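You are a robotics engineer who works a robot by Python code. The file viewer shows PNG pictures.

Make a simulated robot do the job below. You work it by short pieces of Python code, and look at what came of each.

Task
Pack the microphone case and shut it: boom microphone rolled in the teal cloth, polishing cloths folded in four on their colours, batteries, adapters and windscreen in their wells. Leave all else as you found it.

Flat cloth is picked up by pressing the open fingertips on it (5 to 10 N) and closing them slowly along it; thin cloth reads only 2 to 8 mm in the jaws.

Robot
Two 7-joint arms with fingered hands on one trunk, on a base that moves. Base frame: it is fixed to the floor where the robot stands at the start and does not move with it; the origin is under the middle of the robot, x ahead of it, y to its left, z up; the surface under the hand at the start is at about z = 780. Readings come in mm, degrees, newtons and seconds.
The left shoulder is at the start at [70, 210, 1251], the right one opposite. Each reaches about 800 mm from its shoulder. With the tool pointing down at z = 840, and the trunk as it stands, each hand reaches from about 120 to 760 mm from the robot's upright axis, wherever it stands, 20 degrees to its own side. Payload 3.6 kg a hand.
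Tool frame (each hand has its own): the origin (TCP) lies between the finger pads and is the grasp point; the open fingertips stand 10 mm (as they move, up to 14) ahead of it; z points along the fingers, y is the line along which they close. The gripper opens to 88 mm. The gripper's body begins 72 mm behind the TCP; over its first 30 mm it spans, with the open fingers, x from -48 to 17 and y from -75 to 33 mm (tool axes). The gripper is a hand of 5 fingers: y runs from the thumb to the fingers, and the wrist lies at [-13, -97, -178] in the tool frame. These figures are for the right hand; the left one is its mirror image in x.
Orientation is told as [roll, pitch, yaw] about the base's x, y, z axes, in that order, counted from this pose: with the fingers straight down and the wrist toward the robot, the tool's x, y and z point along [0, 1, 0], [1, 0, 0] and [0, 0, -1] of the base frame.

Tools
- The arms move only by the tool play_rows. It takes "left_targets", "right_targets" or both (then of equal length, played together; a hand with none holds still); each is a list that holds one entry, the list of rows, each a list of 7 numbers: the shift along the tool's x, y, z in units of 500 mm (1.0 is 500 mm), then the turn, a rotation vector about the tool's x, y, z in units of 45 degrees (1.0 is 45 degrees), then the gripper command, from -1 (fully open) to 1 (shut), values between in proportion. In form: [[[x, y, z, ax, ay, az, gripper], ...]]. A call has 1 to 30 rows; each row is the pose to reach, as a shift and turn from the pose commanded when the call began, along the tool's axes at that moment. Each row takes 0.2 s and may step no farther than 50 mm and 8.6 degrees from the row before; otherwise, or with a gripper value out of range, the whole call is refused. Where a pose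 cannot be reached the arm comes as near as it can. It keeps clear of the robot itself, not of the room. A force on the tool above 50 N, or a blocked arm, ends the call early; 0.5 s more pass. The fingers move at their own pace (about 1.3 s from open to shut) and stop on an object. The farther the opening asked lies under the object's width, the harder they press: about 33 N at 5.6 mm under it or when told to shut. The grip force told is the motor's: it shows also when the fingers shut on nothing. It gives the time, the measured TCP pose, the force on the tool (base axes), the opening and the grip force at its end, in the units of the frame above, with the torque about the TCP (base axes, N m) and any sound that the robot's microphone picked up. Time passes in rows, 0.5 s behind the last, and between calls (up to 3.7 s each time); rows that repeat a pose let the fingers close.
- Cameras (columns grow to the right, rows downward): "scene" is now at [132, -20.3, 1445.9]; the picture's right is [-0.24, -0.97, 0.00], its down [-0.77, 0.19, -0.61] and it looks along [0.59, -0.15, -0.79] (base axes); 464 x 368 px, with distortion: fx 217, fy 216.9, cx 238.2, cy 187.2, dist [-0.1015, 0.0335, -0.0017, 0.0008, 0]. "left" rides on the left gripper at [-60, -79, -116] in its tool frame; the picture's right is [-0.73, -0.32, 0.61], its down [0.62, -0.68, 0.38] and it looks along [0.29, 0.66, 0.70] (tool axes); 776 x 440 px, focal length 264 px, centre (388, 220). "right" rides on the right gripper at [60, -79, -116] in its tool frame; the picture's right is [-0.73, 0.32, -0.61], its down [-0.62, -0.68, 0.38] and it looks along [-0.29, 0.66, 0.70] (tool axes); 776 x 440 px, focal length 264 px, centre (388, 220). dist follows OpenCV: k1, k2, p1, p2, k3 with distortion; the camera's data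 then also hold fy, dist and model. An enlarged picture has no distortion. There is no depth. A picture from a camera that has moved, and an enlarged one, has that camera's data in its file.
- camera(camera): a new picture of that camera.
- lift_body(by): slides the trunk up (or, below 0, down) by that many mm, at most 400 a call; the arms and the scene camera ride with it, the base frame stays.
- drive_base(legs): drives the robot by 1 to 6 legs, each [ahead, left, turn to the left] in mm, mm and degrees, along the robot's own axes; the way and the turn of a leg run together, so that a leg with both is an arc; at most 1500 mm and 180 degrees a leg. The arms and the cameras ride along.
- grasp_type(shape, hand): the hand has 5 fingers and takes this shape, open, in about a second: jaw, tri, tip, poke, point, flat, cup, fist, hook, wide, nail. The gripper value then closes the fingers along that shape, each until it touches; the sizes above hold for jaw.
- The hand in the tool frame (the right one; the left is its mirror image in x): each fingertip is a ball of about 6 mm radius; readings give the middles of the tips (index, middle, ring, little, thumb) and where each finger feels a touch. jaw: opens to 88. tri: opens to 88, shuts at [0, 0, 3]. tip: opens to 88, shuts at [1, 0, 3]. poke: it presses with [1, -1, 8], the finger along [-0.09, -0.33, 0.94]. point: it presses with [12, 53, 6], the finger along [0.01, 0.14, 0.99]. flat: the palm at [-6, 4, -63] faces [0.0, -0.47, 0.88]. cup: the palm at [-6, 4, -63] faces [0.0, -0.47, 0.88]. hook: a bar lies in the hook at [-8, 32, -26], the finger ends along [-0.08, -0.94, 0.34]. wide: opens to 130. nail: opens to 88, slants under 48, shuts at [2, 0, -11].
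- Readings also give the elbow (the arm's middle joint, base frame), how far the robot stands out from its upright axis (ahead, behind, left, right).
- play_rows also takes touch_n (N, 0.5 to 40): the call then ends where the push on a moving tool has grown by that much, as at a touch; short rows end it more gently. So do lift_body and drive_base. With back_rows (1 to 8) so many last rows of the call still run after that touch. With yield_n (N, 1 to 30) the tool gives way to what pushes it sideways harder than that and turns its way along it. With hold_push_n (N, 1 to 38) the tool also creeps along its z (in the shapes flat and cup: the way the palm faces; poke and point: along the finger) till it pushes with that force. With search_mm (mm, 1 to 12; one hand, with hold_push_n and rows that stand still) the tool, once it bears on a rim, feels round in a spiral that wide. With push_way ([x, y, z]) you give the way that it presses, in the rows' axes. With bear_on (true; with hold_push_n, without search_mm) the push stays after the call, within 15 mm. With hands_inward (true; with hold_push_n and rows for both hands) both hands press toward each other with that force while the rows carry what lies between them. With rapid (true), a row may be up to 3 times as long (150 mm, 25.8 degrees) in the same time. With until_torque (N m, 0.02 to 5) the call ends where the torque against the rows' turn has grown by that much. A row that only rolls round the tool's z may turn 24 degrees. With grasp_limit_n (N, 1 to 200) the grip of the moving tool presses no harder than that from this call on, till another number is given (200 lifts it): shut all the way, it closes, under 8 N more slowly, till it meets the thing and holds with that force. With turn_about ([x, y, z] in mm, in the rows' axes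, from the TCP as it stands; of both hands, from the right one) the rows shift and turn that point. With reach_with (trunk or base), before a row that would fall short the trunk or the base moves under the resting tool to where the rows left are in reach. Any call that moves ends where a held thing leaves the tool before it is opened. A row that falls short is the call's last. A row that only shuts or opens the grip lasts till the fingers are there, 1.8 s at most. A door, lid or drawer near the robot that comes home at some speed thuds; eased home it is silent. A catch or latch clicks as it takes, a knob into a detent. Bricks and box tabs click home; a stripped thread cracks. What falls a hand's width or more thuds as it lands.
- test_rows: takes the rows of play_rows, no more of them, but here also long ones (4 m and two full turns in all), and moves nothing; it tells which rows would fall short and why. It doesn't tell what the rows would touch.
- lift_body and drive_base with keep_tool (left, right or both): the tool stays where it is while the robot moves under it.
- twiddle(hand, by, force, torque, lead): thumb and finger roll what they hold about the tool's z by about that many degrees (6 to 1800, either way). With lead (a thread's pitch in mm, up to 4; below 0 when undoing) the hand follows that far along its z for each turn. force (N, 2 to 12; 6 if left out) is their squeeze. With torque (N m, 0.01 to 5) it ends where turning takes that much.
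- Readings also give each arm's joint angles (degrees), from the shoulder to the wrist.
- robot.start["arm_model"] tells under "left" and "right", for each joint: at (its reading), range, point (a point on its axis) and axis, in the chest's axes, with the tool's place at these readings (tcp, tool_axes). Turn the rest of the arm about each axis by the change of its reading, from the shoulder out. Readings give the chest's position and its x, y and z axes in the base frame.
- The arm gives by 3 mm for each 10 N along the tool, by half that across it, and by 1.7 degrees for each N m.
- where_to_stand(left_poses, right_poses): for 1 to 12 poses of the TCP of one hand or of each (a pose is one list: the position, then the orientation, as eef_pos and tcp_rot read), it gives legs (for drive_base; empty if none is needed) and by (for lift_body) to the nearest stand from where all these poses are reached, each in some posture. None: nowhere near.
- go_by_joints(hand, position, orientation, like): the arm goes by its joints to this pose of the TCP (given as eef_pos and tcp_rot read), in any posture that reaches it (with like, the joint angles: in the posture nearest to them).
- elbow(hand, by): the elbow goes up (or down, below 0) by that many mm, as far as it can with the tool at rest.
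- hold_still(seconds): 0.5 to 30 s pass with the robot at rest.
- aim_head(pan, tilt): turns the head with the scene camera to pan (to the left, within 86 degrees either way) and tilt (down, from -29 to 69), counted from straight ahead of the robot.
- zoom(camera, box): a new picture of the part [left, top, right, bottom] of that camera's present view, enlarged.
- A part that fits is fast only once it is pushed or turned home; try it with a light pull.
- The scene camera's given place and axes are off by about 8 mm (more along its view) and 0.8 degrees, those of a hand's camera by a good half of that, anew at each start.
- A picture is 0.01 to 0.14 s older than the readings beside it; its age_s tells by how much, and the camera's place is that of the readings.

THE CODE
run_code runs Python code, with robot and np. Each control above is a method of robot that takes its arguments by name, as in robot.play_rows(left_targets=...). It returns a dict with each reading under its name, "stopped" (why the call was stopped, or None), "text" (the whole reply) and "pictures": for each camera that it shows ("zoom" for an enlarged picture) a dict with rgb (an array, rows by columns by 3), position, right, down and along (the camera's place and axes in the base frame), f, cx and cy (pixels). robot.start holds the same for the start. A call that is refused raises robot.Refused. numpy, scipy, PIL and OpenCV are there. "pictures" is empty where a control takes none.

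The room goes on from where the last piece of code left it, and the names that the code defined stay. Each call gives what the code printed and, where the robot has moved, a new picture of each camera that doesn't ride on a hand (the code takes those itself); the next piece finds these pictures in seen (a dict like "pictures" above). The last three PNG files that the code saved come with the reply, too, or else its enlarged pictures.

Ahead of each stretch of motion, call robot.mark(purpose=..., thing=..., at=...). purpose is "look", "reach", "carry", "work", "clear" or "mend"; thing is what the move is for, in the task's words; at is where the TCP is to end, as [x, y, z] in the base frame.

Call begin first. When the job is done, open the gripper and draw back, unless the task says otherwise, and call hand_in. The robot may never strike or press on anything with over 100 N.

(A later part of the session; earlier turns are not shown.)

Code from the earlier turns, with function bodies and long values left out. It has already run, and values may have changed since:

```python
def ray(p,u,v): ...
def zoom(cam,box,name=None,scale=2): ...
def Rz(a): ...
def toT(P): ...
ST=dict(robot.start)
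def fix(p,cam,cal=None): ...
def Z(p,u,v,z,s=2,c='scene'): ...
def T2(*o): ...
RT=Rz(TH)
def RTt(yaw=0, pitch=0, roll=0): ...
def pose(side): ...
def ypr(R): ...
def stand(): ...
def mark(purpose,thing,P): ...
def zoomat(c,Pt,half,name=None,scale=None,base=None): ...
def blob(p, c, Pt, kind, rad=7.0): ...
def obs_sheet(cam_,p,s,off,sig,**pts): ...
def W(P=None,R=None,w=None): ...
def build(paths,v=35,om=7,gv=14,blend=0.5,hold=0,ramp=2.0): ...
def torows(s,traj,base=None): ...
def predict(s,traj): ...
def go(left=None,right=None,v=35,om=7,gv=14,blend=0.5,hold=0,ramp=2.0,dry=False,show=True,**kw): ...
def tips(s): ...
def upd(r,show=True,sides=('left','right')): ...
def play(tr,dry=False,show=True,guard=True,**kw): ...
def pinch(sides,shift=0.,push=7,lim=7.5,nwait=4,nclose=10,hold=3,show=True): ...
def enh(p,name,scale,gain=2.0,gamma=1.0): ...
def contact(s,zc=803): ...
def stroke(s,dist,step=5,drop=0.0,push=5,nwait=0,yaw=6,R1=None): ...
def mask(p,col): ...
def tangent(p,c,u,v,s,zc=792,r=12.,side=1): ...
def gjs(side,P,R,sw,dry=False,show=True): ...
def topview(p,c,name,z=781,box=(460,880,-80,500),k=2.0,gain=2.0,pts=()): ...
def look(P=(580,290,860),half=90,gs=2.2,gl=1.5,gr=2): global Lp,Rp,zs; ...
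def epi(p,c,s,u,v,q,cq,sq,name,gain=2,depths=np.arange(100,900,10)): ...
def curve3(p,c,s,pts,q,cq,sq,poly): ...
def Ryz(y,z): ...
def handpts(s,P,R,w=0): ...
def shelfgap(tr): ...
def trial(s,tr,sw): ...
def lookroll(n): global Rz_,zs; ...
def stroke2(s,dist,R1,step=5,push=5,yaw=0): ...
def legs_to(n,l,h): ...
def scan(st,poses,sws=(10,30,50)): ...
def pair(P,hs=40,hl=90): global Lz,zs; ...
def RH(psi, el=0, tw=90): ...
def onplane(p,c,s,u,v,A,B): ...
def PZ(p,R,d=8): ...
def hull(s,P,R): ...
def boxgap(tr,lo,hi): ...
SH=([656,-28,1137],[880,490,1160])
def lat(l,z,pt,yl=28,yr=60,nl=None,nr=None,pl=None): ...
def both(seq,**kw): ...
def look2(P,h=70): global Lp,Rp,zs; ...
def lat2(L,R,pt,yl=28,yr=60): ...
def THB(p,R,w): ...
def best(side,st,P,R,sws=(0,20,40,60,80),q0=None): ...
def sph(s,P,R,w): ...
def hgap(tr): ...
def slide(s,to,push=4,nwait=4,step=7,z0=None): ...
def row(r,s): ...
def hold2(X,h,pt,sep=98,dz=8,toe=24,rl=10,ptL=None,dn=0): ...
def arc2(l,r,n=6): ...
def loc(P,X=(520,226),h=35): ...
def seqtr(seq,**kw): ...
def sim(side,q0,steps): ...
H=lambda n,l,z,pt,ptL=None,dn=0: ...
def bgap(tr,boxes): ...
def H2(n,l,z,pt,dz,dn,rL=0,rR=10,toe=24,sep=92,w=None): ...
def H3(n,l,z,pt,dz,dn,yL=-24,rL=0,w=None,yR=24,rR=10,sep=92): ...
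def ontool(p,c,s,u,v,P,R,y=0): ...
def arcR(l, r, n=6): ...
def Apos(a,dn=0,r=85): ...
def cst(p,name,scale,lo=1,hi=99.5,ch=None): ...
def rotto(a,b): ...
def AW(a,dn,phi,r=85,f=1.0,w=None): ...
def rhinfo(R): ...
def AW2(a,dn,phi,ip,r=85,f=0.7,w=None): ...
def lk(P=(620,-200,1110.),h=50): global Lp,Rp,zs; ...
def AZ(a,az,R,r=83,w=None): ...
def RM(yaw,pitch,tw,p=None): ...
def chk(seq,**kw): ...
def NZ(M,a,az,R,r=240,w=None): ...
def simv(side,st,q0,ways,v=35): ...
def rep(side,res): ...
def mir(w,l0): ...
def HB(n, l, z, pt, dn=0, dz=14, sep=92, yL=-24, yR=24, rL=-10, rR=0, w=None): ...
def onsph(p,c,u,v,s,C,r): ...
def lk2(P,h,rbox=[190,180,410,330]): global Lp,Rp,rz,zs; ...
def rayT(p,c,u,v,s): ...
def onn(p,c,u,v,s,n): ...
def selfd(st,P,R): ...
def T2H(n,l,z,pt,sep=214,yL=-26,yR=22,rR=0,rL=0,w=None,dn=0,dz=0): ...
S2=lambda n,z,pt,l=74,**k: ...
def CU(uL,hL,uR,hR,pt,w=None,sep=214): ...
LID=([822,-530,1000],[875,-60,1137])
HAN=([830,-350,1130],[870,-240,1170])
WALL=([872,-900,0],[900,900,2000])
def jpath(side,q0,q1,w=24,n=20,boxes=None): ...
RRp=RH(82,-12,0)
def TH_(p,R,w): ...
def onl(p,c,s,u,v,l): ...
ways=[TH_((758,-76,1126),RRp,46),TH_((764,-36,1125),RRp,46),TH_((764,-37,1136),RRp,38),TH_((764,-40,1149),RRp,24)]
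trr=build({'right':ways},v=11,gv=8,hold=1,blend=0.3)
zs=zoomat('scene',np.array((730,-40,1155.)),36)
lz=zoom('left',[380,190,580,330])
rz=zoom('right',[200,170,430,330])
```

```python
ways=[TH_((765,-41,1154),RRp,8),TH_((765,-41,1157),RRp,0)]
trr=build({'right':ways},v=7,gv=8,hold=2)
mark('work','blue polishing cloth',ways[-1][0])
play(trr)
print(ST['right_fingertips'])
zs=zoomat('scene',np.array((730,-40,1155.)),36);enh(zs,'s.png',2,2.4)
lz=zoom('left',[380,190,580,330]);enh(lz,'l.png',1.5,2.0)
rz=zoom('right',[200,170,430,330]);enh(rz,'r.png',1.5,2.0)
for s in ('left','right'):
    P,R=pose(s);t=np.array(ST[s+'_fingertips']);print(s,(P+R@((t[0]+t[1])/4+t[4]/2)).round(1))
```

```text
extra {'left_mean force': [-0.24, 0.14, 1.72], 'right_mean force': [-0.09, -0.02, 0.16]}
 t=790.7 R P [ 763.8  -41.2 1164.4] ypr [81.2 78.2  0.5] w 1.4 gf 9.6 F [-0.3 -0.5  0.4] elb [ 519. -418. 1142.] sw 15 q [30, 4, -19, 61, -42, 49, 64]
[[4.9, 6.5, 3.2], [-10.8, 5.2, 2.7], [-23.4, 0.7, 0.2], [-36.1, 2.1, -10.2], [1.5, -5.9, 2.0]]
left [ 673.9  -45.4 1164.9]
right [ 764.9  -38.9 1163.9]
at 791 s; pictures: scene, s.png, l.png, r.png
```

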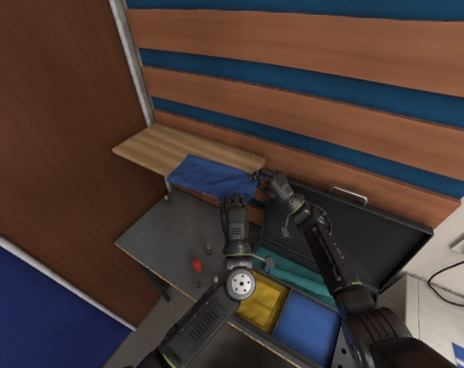

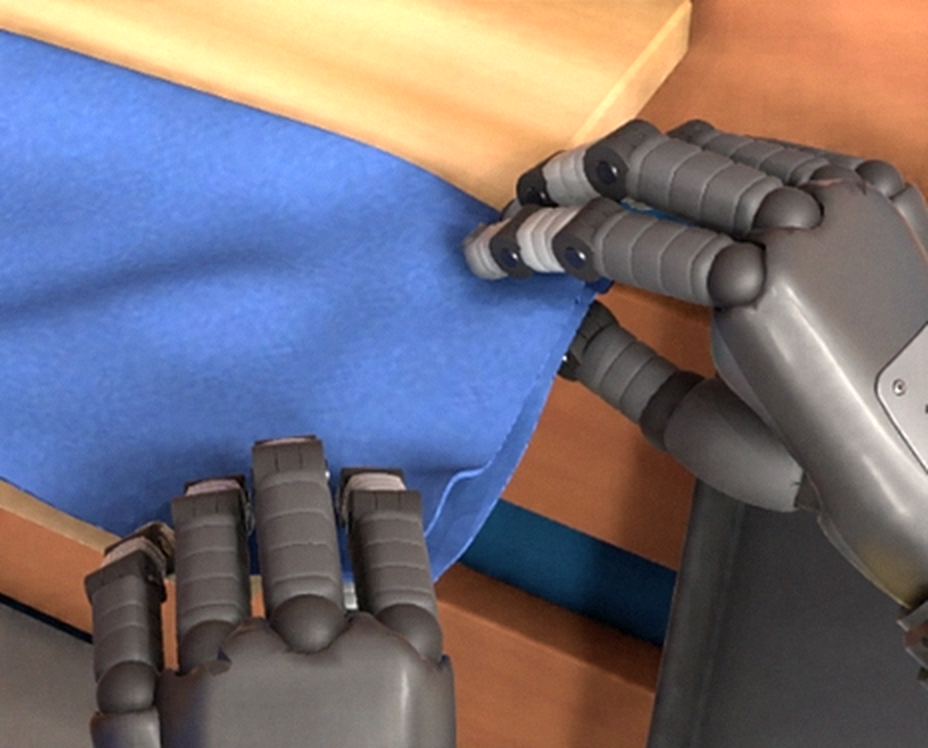

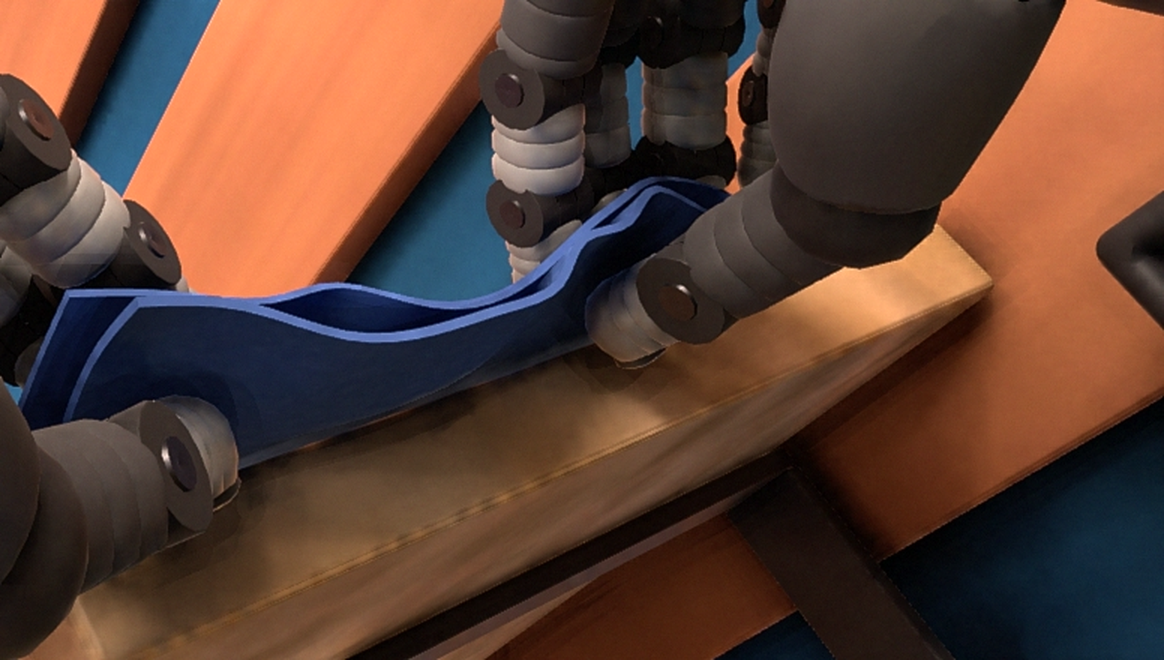

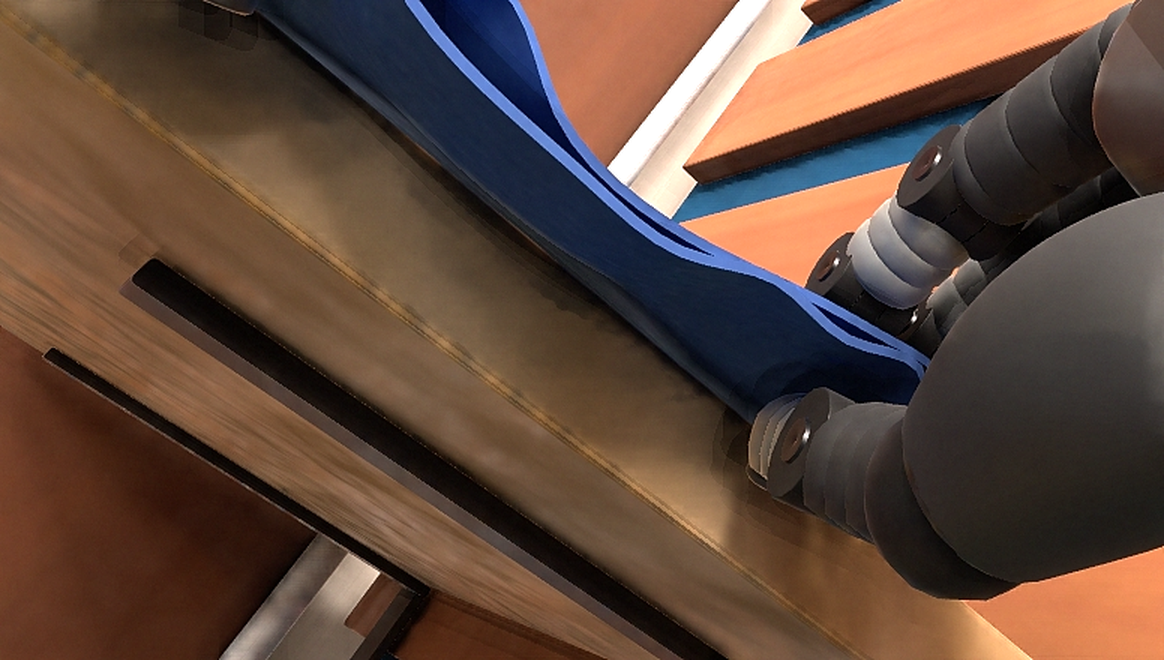

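```python
def HP(n,l,z,psi,oL,oR,sep=92,dz=0,dn=0,w=None):
    X=np.array([n,l,z],float);d=Rz(np.radians(psi))@np.array([dn,np.sqrt(sep**2-dn**2-dz**2),-dz])/2
    a=PZ(X+d,RTt(psi+oL[0],oL[1],oL[2]),2.5);b=PZ(X-d,RTt(psi+oR[0],oR[1],oR[2]),2.5)
    return (a[0],a[1],w),(b[0],b[1],w)
t0=HP(719.4,-42.2,1164.4,94,(-61,78,0),(-12,78,0),91.2);print(t0[0][0]-pose('left')[0],t0[1][0]-pose('right')[0])
seq=[HP(717,-50,1205,93,(-60,76,0),(-12,74,0)),
     HP(708,-72,1275,90,(-56,70,-6),(-10,66,0),dz=3),
     HP(695,-105,1335,86,(-52,66,-10),(-6,62,0),dz=5),
     HP(670,-150,1345,78,(-46,62,-14),(-2,58,0),dz=6)]
tr=chk(seq,v=16,hold=1);print(bgap(tr,[SH,LID,HAN,WALL]))
t=play(tr,dry=True)
```

```text
[-1.   0.8  1.5] [ 0.7 -0.3  0.5]
n 19 hgap (40, 0, (15, 15))
  left err 0.0 elb [ 255. -174. 1105.   -8.] q [   4.  -14.  -43.  137.  131.   53. -156.] qmin [  -1.  -14.  -43.   99.   71.   31. -156.] qmax [  5.   3. -31. 137. 131.  53. -80.]
  right err 0.0 elb [ 615. -651. 1369.   88.] q [ 80.  63. -84. 121. -43.  -9. 127.] qmin [ 29.   4. -84.  63. -53.  -9.  65.] qmax [ 80.  63. -19. 121. -42.  47. 128.]
{'left': (6.1, 0.0, 0.0, 2.0), 'right': (4.8, 0.0, 0.0, 4.0)}
19 rows; reach ok
  left elbow l range -174.0 -86.0 end elb [ 255. -174. 1105.] sw -8.0 maxerr 0.0 q [   4.  -14.  -43.  137.  131.   53. -156.]
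  right elbow l range -651.0 -423.0 end elb [ 615. -651. 1369.] sw 88.0 maxerr 0.0 q [ 80.  63. -84. 121. -43.  -9. 127.]
at 791 s; pictures: scene
```

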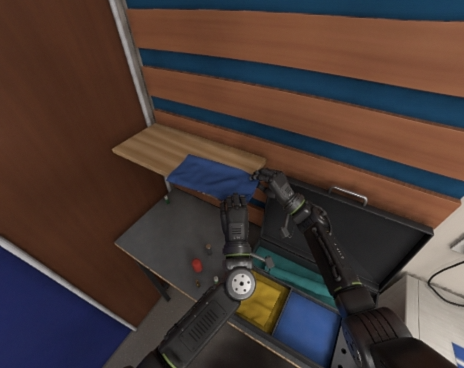

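```python
seq=[HP(717,-48,1200,93,(-60,77,0),(-12,75,0)),
     HP(712,-58,1255,92,(-58,73,-3),(-11,70,0),dz=2),
     HP(708,-70,1300,91,(-56,70,-6),(-10,66,0),dz=4)]
tr=chk(seq,v=14,hold=1);print(bgap(tr,[SH,LID,HAN,WALL]))
q1={s:predict(s,tr[s])[-1,5:] for s in tr}
st=(139,-345,0,1395)
seq2=[HP(660,-325,1275,45,(-48,62,-12),(-2,58,0),dz=7),HP(580,-350,1220,18,(-40,54,-16),(6,52,0),dz=9),HP(500,-365,1150,3,(-32,48,-20),(12,48,0),dz=10),
      HP(466,-365,1102,0,(-30,45,-20),(14,45,0),dz=10),HP(466,-365,1060,0,(-30,44,-20),(14,44,0),dz=10),HP(512,-365,1005,0,(-30,38,-20),(14,38,0),dz=10),HP(705,-365,898,0,(-26,24,-22),(14,24,0),dz=10),HP(560,-365,832,0,(-22,16,-24),(14,16,0),dz=3)]
for i,s in enumerate(('left','right')): rep(s,simv(s,st,q1[s],[x[i] for x in seq2]))
print(hgap({'left':[(x[0][0],x[0][1],0) for x in seq2],'right':[(x[1][0],x[1][1],0) for x in seq2]}))
```

```text
n 14 hgap (40, 0, (15, 15))
  left err 0.0 elb [ 243. -156. 1098.   -9.] q [   2.  -11.  -32.  124.  113.   36. -137.] qmin [  -0.  -11.  -37.   99.   71.   31. -137.] qmax [  4.   3. -30. 124. 113.  46. -80.]
  right err 0.0 elb [ 606. -530. 1220.   52.] q [ 45.  33. -45.  96. -53.  13. 110.] qmin [ 29.   4. -45.  63. -53.  13.  65.] qmax [ 45.  33. -19.  96. -42.  47. 110.]
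{'left': (5.3, 0.0, 0.0, 2.0), 'right': (4.4, 0.0, 0.0, 4.0)}
   l err 0.0 marg 7.0 [ 243.  -93. 1092.   11.] [   2.   10.  -29.  137.  152.   40. -145.]
   l err 0.0 marg 1.0 [ 248.   54. 1154.   45.] [   4.   41.  -37.  140.  163.   30. -122.]
   l err 0.0 marg 1.0 [ 199.   73. 1168.   49.] [  -8.   46.  -39.  138.  161.   17. -120.]
   l err 0.0 marg 4.0 [ 160.   65. 1165.   44.] [ -18.   44.  -38.  135.  155.   10. -121.]
   l err 0.0 marg 9.0 [ 147.   48. 1155.   41.] [ -20.   40.  -37.  127.  153.    4. -122.]
   l err 0.0 marg 6.0 [ 204.   43. 1143.   48.] [  -6.   39.  -45.  114.  158.    5. -119.]
   l err 0.0 marg 0.0 [ 392.  -52. 1162.   67.] [ 36.  21. -71.  55. 164.  -9. -97.]
   l err 0.0 marg 0.0 [ 295.  -18. 1123.   56.] [  15.   27.  -64.   75.  160.    4. -101.]
   r err 0.0 marg 27.0 [ 422. -766. 1327.   87.] [ 72.  49. -89. 117. -37. -28. 111.]
   r err 0.0 marg 3.0 [ 400. -777. 1300.   85.] [ 64.  51. -98. 141. -33. -68.  95.]
   r err 10.3 marg 1.0 [ 306. -763. 1190.   55.] [ 25.  48. -87. 143. -58. -77.  84.]
   r err 0.0 marg 1.0 [ 281. -763. 1180.   44.] [ 19.  48. -92. 141. -64. -79.  86.]
   r err 0.0 marg 3.0 [ 277. -759. 1175.   45.] [ 18.  47. -93. 134. -66. -77.  92.]
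   r err 0.0 marg 5.0 [ 299. -748. 1173.   58.] [ 22.  44. -90. 123. -55. -69.  96.]
   r err 0.0 marg 13.0 [ 396. -662. 1176.   74.] [ 40.  26. -85.  75. -28. -38.  97.]
   r err 0.0 marg 33.0 [ 336. -682. 1146.   68.] [ 27.  30. -89.  86. -33. -48.  99.]
(50, 7, (15, 15))
at 791 s; pictures: none, as the robot has not moved
```

```python
mark('carry','blue polishing cloth',seq[-1][1][0])
play(tr)
lk((715,0,1230),90)
```

```text
t=793.9 L P [ 661.3  -72.5 1297.6] ypr [34.7 70.4 -6. ] w 6.5 gf 10.2 F [2.2 0.1 0.6] elb [ 275.   -7. 1120.] sw 26 q [22, 12, -50, 124, 116, 64, -119]
 t=793.9 R P [ 754.1  -72.7 1302. ] ypr [80.2 66.   1. ] w 1.4 gf 10.0 F [-1.  -0.1 -0.9] elb [ 599. -527. 1218.] sw 52 q [45, 32, -44, 96, -52, 14, 109]
at 794 s; pictures: scene, s.png, l.png, r.png
```

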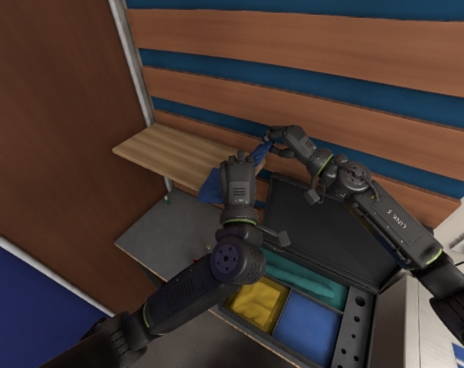

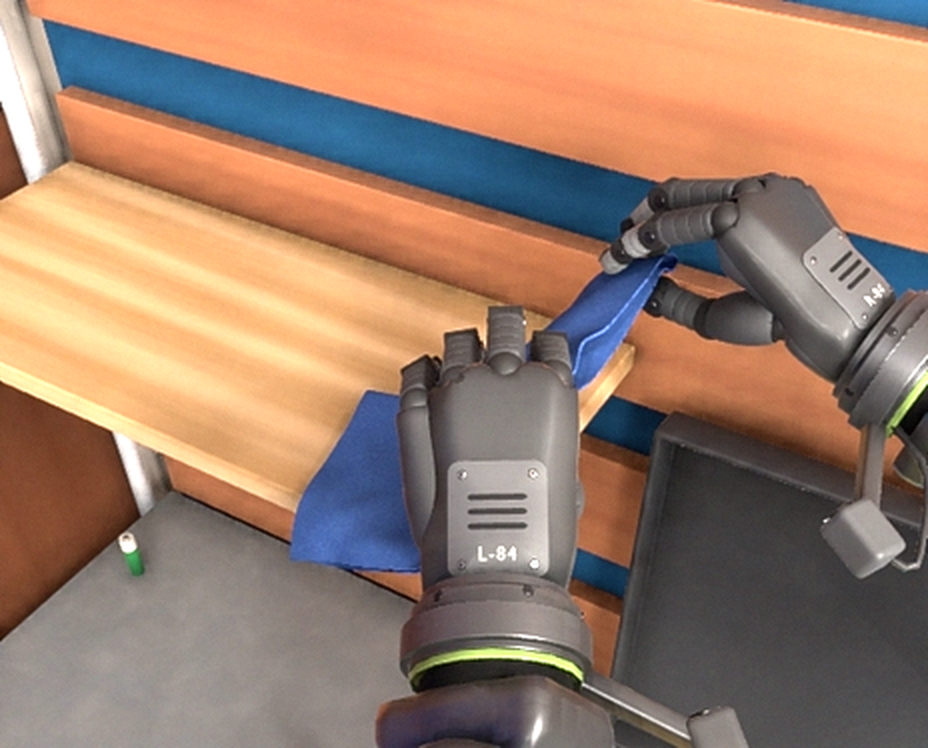

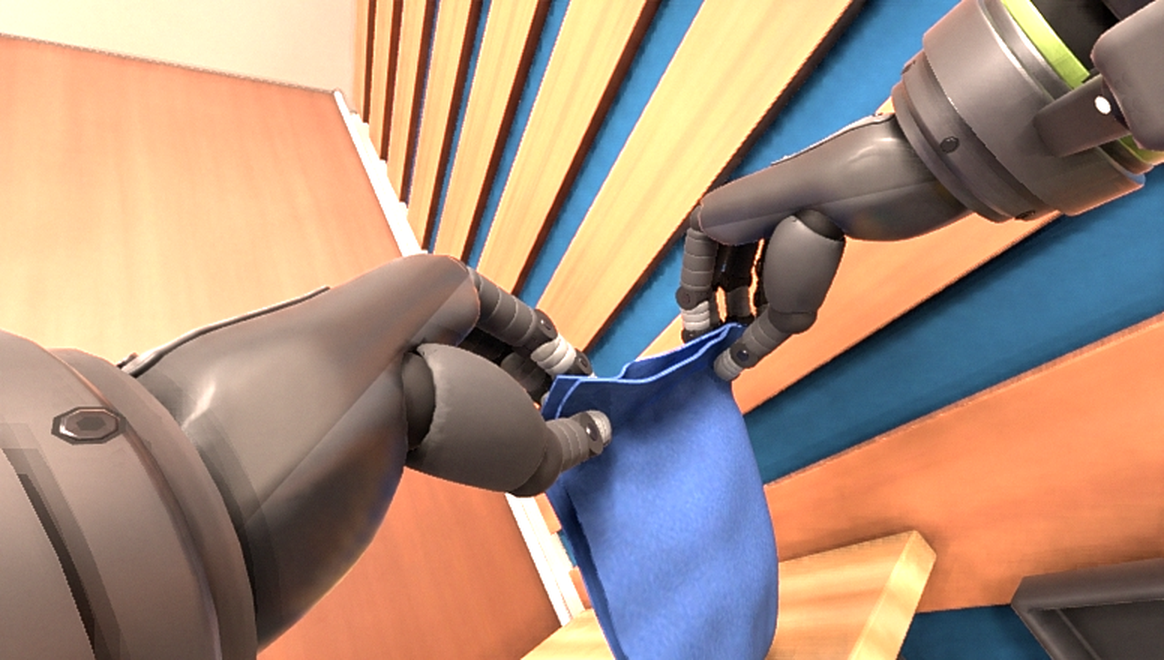

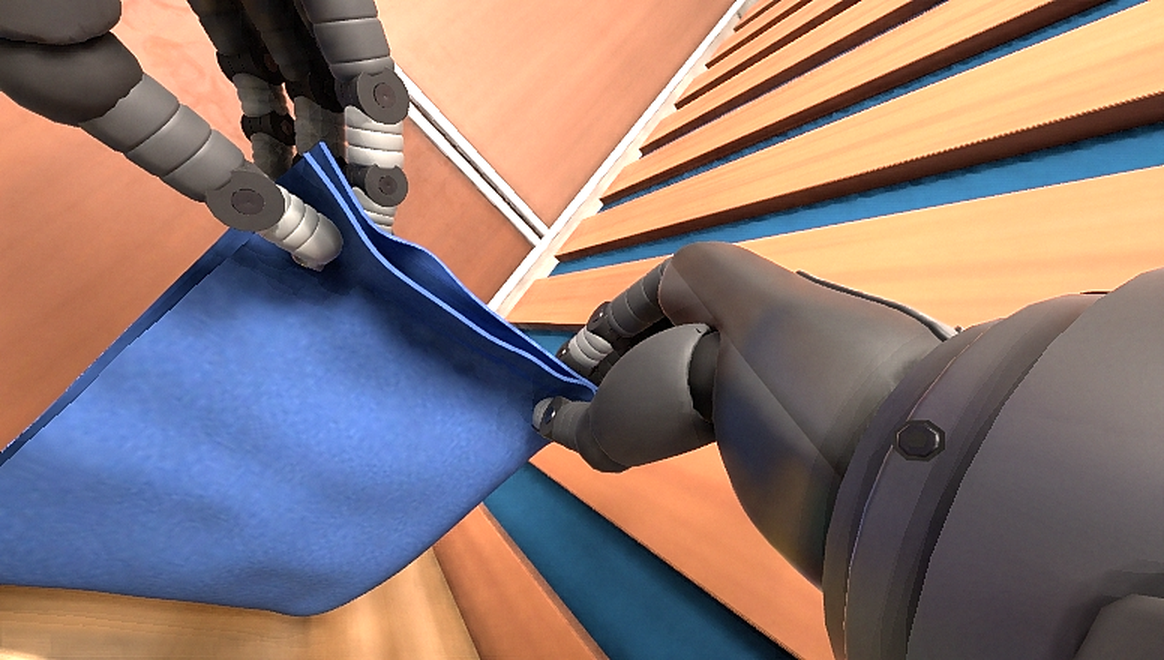

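```python
leg=legs_to(112,-345,0);print(leg)
mark('carry','blue polishing cloth',(695,-370,1300))
upd(robot.drive_base(legs=[leg]),False);print(stand())
upd(robot.aim_head(pan=0,tilt=52))
lk((680,-330,1170),100)
```

```text
[-95.17380336841109, -0.45203306320413555, -25.299999999999997]
(np.float64(110.40338787759171), np.float64(-343.32739760343924), -0.1999999999999993, 1396.0)
 t=797.4 L P [ 631.9 -311.7 1297.8] ypr [ 9.5 70.4 -6.1] w 6.5 gf 10.1 F [ 1.8 -0.3 -0.2] elb [ 307.  -91. 1119.] sw 26 q [22, 12, -50, 124, 116, 64, -119]
 t=797.4 R P [ 716.4 -352.8 1302.3] ypr [54.9 65.9  1. ] w 1.4 gf 10.0 F [-1.5  0.6 -0.5] elb [ 382. -700. 1219.] sw 52 q [45, 32, -44, 96, -52, 14, 109]
at 800 s; pictures: scene, s.png, l.png, r.png
```

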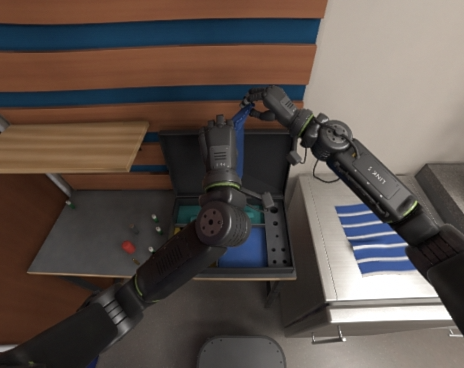

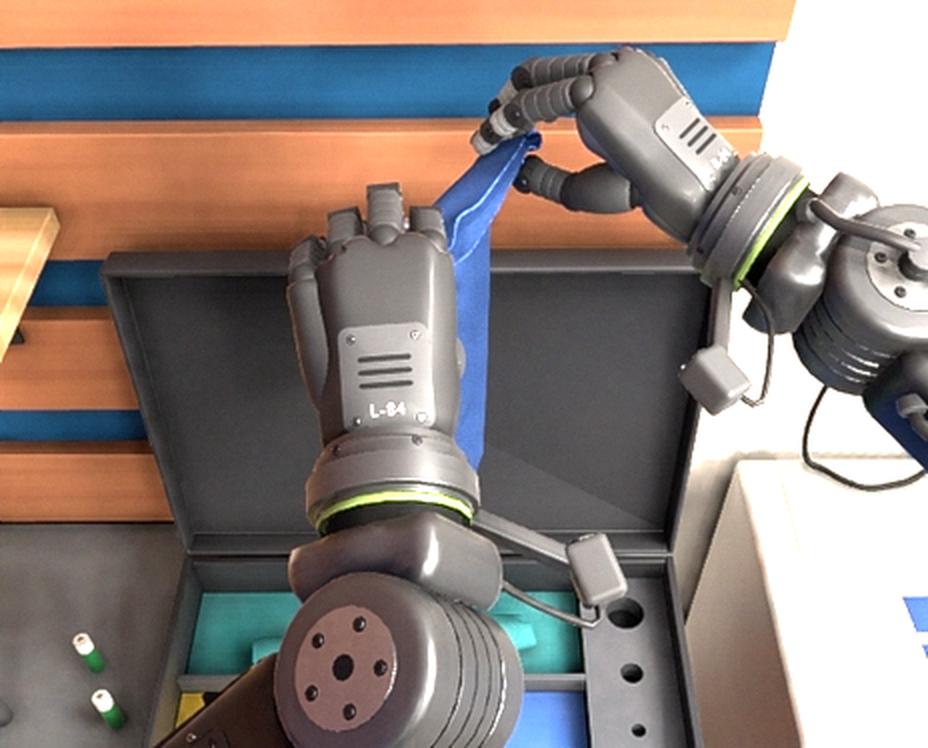

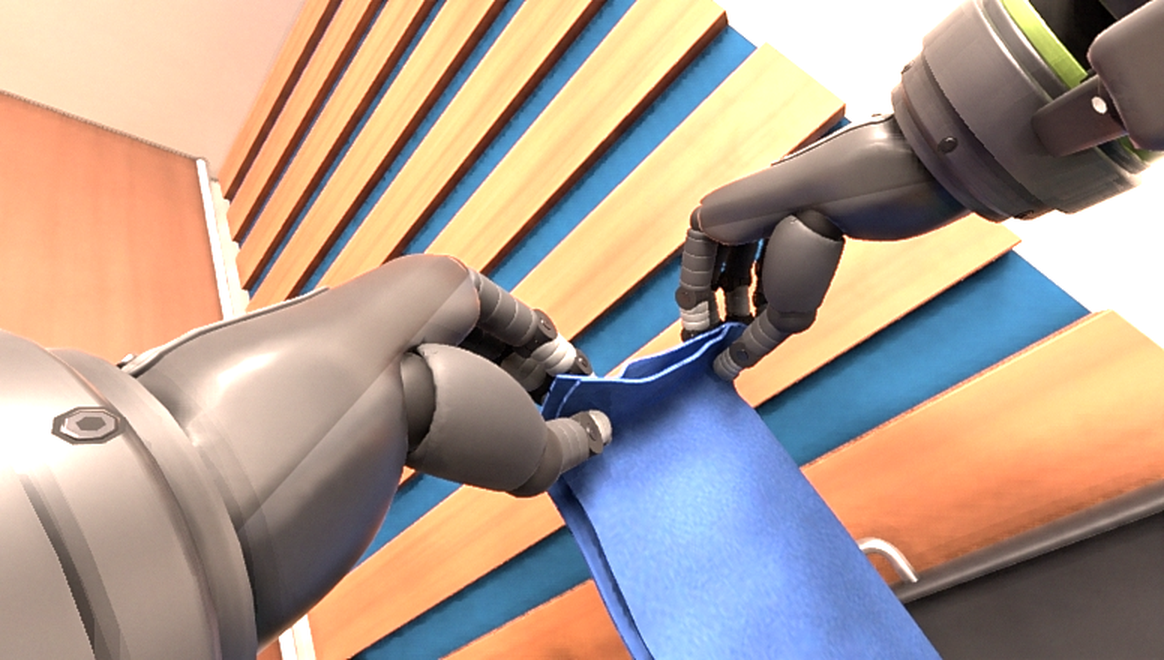

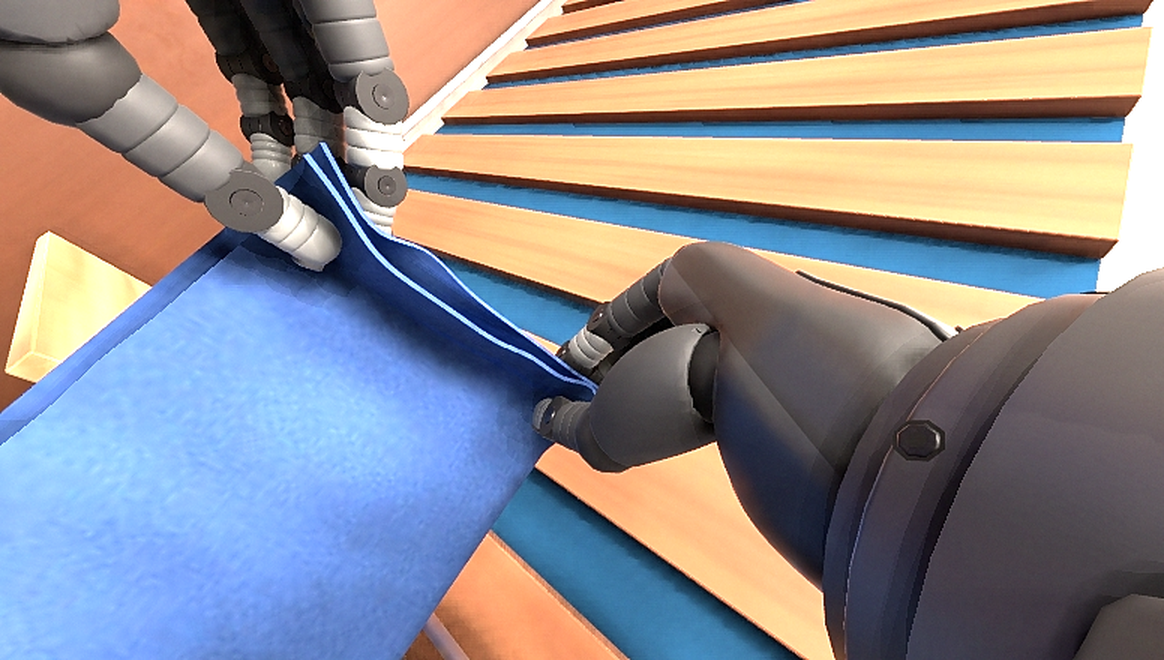

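```python
seq=[HP(650,-338,1270,45,(-48,63,-10),(-2,59,0),dz=5,sep=91),HP(580,-350,1215,20,(-40,55,-12),(7,53,0),dz=7,sep=91),HP(505,-360,1150,4,(-33,48,-14),(14,48,0),dz=8,sep=91),
      HP(466,-362,1102,0,(-30,45,-14),(16,45,0),dz=8,sep=91)]
tr=chk(seq,v=22,om=6,hold=1)
t=play(tr,dry=True)
for s in tr: print(s,predict(s,tr[s])[::2,5:].round())
```

```text
n 19 hgap (56, 0, (15, 15))
  left err 0.0 elb [ 175.   75. 1166.   49.] q [  -7.   47.  -48.  135.  139.   22. -105.] qmin [  -7.   13.  -50.  125.  118.   22. -120.] qmax [  21.   48.  -47.  138.  151.   63. -105.]
  right err 0.0 elb [ 301. -764. 1205.   63.] q [  34.   48. -102.  140.  -57.  -81.   91.] qmin [  34.   34. -104.   98.  -57.  -81.   91.] qmax [ 68.  53. -47. 142. -34.  11. 119.]
19 rows; reach ok
  left elbow l range -87.0 81.0 end elb [ 175.   75. 1166.] sw 49.0 maxerr 0.0 q [  -7.   47.  -48.  135.  139.   22. -105.]
  right elbow l range -782.0 -710.0 end elb [ 301. -764. 1205.] sw 63.0 maxerr 0.0 q [  34.   48. -102.  140.  -57.  -81.   91.]
left [[  21.   13.  -50.  125.  118.   63. -120.]
 [  19.   20.  -48.  130.  130.   58. -119.]
 [  17.   28.  -47.  134.  140.   52. -116.]
 [  15.   35.  -47.  136.  146.   46. -114.]
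 [  13.   42.  -47.  137.  151.   38. -111.]
 [   9.   45.  -48.  138.  150.   34. -109.]
 [   6.   47.  -49.  138.  149.   29. -108.]
 [   0.   48.  -49.  137.  146.   25. -107.]
 [  -5.   47.  -48.  135.  141.   23. -105.]
 [  -7.   47.  -48.  135.  139.   22. -105.]]
right [[  45.   34.  -47.   98.  -53.   11.  111.]
 [  59.   46.  -71.  108.  -51.  -12.  119.]
 [  68.   51.  -86.  119.  -38.  -30.  110.]
 [  66.   53.  -91.  128.  -34.  -44.  102.]
 [  62.   53.  -94.  135.  -34.  -58.   97.]
 [  57.   52.  -97.  139.  -38.  -66.   95.]
 [  51.   51. -100.  142.  -44.  -75.   93.]
 [  45.   49. -104.  142.  -50.  -81.   92.]
 [  35.   49. -101.  140.  -56.  -80.   91.]
 [  34.   48. -102.  140.  -57.  -81.   91.]]
at 800 s; pictures: scene
```

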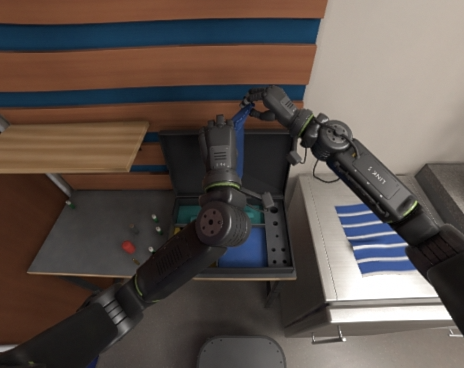

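```python
seq=[HP(670,-333,1285,58,(-53,67,-8),(-6,63,0),dz=4,sep=85),HP(645,-338,1245,44,(-48,62,-10),(2,58,0),dz=5,sep=85),HP(585,-350,1185,20,(-40,55,-12),(14,53,0),dz=7,sep=89),HP(510,-360,1128,4,(-33,48,-14),(22,48,0),dz=8,sep=90),
      HP(466,-362,1098,0,(-30,45,-14),(24,46,0),dz=8,sep=90.5)]
tr=chk(seq,v=18,om=4.5,hold=1)
t=play(tr,dry=True)
print(predict('right',tr['right'])[:12,5:].round())
```

```text
n 22 hgap (55, 0, (15, 15))
  left err 0.0 elb [ 180.   78. 1169.   50.] q [  -5.   47.  -50.  134.  136.   23. -101.] qmin [  -5.   12.  -50.  124.  118.   23. -120.] qmax [  21.   47.  -48.  134.  143.   63. -101.]
  right err 0.0 elb [ 284. -786. 1222.   72.] q [ 33.  54. -99. 139. -59. -67.  95.] qmin [ 33.  34. -99.  97. -59. -67.  95.] qmax [ 59.  56. -46. 139. -42.  12. 118.]
22 rows; reach ok
  left elbow l range -89.0 78.0 end elb [ 180.   78. 1169.] sw 50.0 maxerr 0.0 q [  -5.   47.  -50.  134.  136.   23. -101.]
  right elbow l range -791.0 -706.0 end elb [ 284. -786. 1222.] sw 72.0 maxerr 0.0 q [ 33.  54. -99. 139. -59. -67.  95.]
[[ 45.  34. -46.  97. -53.  12. 111.]
 [ 47.  37. -51. 100. -54.   7. 114.]
 [ 50.  41. -58. 103. -55.  -0. 117.]
 [ 54.  45. -66. 107. -53.  -7. 118.]
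 [ 57.  48. -73. 110. -50. -13. 116.]
 [ 59.  50. -78. 114. -47. -19. 113.]
 [ 59.  51. -81. 117. -44. -24. 111.]
 [ 58.  53. -83. 120. -43. -29. 108.]
 [ 57.  54. -85. 124. -42. -33. 106.]
 [ 55.  54. -86. 126. -42. -38. 103.]
 [ 54.  55. -87. 129. -42. -42. 102.]
 [ 52.  55. -88. 131. -43. -45. 100.]]
at 800 s; pictures: scene
```

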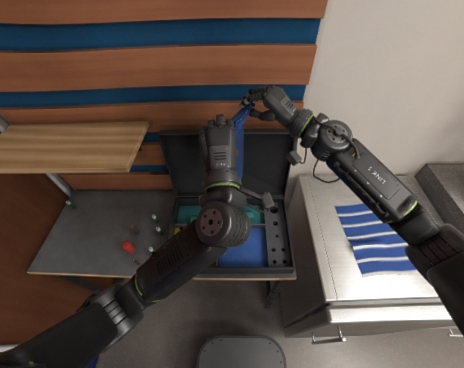

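```python
mark('carry','blue polishing cloth',seq[-1][1][0])
play(tr)
lk((480,-360,960),75)
```

```text
t=804.5 L P [ 465.  -315.9 1097.9] ypr [-30.   45.3 -14. ] w 6.4 gf 10.5 F [ 0. -1.  1.] elb [ 181.   79. 1171.] sw 51 q [-5, 47, -50, 133, 134, 22, -100]
 t=804.5 R P [ 464.5 -406.1 1103.1] ypr [23.9 46.1  0.1] w 1.4 gf 10.3 F [ 0.6  0.3 -1. ] elb [ 278. -782. 1218.] sw 70 q [30, 54, -96, 138, -60, -66, 94]
at 806 s; pictures: scene, s.png, l.png, r.png
```

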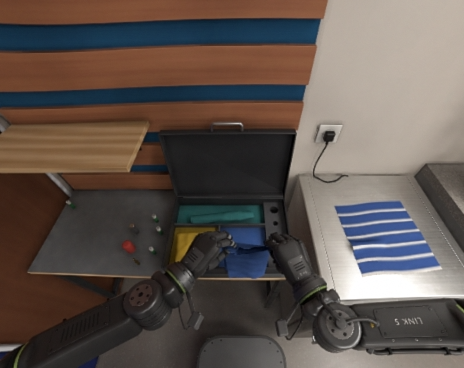

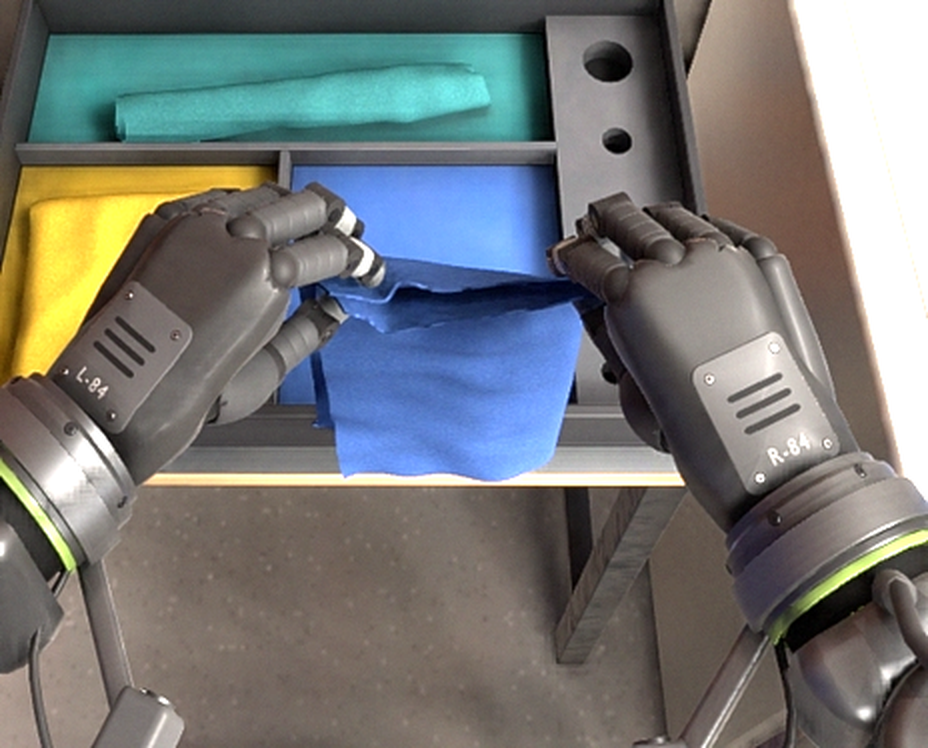

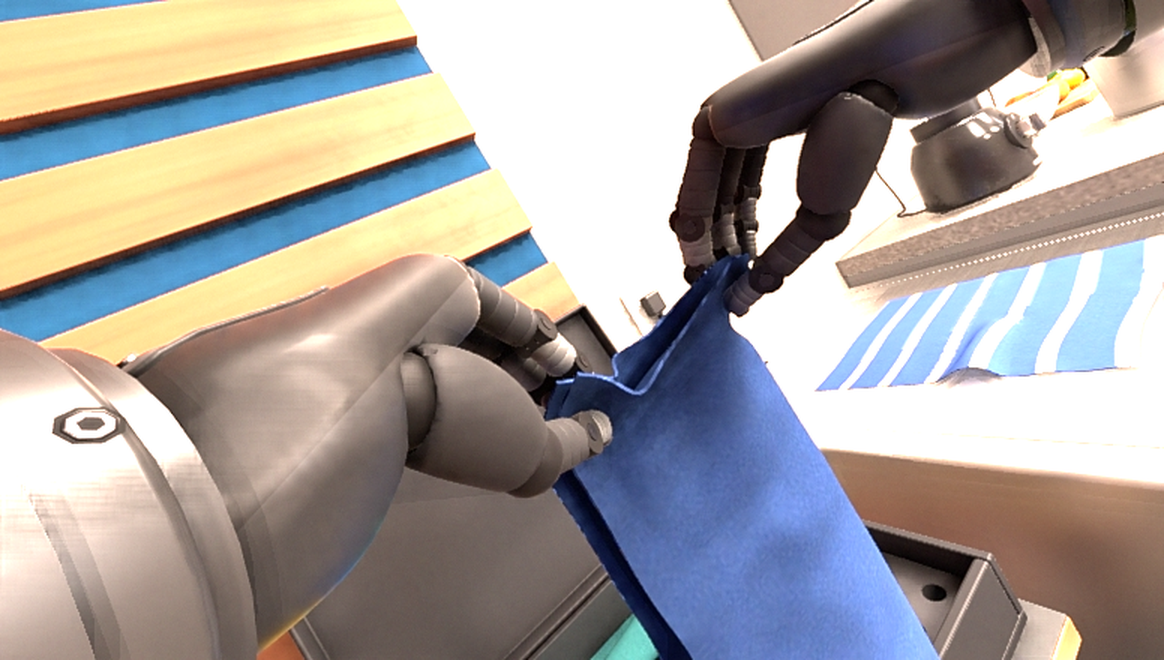

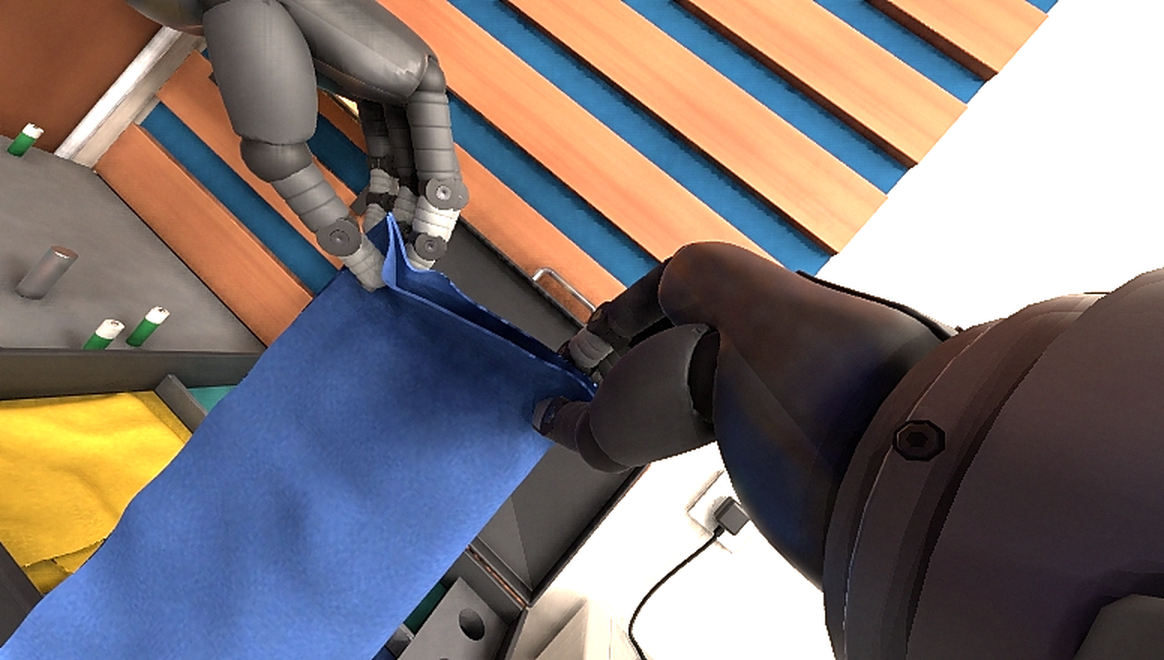

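```python
for z in (855,865): print(z,[Z(zs,*uv,z).round().tolist() for uv in [(343,476),(400,473),(500,481),(540,467),(556,450),(315,425)]])
print('rim',[Z(zs,*uv,837).round().tolist() for uv in [(300,405),(300,418),(600,407),(600,418)]],'table edge',Z(zs,300,475,780).round())
print('bay',[Z(zs,*uv,812).round().tolist() for uv in [(281,152),(290,152),(556,150),(556,142),(562,300)]],[Z(zs,*uv,790).round().tolist() for uv in [(294,167),(553,167)]])
for k,uv in dict(wind=(608,61),xlr=(616,141)).items(): print(k,Z(zs,*uv,811).round(1))
z2=zoom('scene',[205,235,295,295]);enh(z2,'s.png',2,2.6)
```

```text
855 [[454.0, -299.0, 855.0], [455.0, -330.0, 855.0], [451.0, -383.0, 855.0], [459.0, -405.0, 855.0], [468.0, -414.0, 855.0], [480.0, -283.0, 855.0]]
865 [[451.0, -300.0, 865.0], [453.0, -330.0, 865.0], [449.0, -382.0, 865.0], [456.0, -404.0, 865.0], [465.0, -413.0, 865.0], [477.0, -284.0, 865.0]]
rim [[497.0, -272.0, 837.0], [490.0, -273.0, 837.0], [496.0, -443.0, 837.0], [490.0, -442.0, 837.0]] table edge [ 475. -270.  780.]
bay [[672.0, -249.0, 812.0], [672.0, -255.0, 812.0], [673.0, -432.0, 812.0], [679.0, -433.0, 812.0], [569.0, -429.0, 812.0]] [[672.0, -256.0, 790.0], [672.0, -432.0, 790.0]]
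wind [ 744. -474.  811.]
xlr [ 680.6 -473.3  811. ]
at 806 s; pictures: s.png
```

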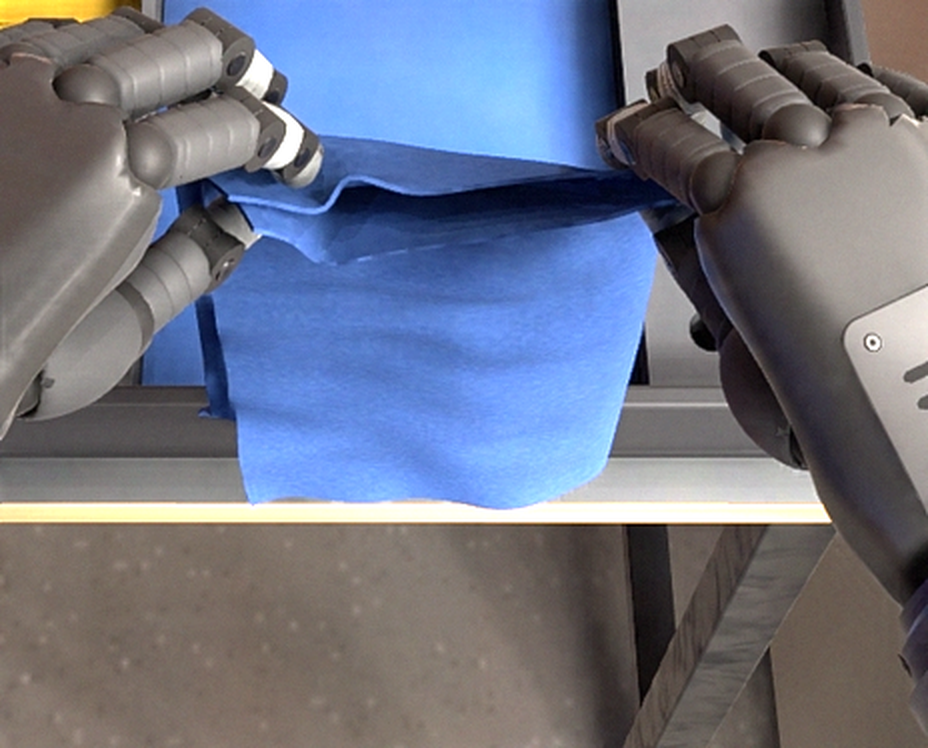

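```python
def HQ(n,z,pt,l=-357,dz=8,dn=0,yL=-30,rL=-14,yR=24,rR=0,sep=90.5,w=None): return HP(n,l,z,0,(yL,pt,rL),(yR,pt,rR),sep=sep,dz=dz,dn=dn,w=w)
seq=[HQ(460,1085,45,l=-359),HQ(460,1056,44),HQ(474,1032,43),HQ(512,1001,39),HQ(580,958,33)]
tr=chk(seq,v=14,hold=1)
t=play(tr,dry=True)
mark('carry','blue polishing cloth',seq[-1][1][0])
play(tr)
lk((540,-350,870),50)
```

```text
n 18 hgap (59, 15, (5, 5))
  left err 0.0 elb [ 273.   27. 1148.   59.] q [ 17.  36. -61.  95. 142.  10. -93.] qmin [-12.  36. -61.  95. 124.  10. -99.] qmax [ 17.  47. -44. 133. 142.  22. -93.]
  right err 0.0 elb [ 333. -733. 1197.   80.] q [ 38.  41. -93. 103. -44. -47. 104.] qmin [ 28.  41. -97. 103. -62. -66.  95.] qmax [ 38.  54. -93. 138. -44. -47. 104.]
18 rows; reach ok
  left elbow l range 27.0 76.0 end elb [ 273.   27. 1148.] sw 59.0 maxerr 0.0 q [ 17.  36. -61.  95. 142.  10. -93.]
  right elbow l range -785.0 -733.0 end elb [ 333. -733. 1197.] sw 80.0 maxerr 0.0 q [ 38.  41. -93. 103. -44. -47. 104.]
 t=809.9 L P [ 576.9 -311.5  953.5] ypr [-29.9  32.9 -14.1] w 6.2 gf 10.2 F [-0.  -2.4  0.7] elb [ 273.   30. 1151.] sw 59 q [17, 36, -61, 95, 141, 10, -92]
 t=809.9 R P [ 578.6 -401.9  963.3] ypr [24.  33.   0.1] w 1.4 gf 9.4 F [ 0.9  2.6 -1.1] elb [ 329. -732. 1197.] sw 80 q [38, 41, -93, 104, -45, -47, 104]
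at 810 s; pictures: scene, s.png, l.png, r.png
```

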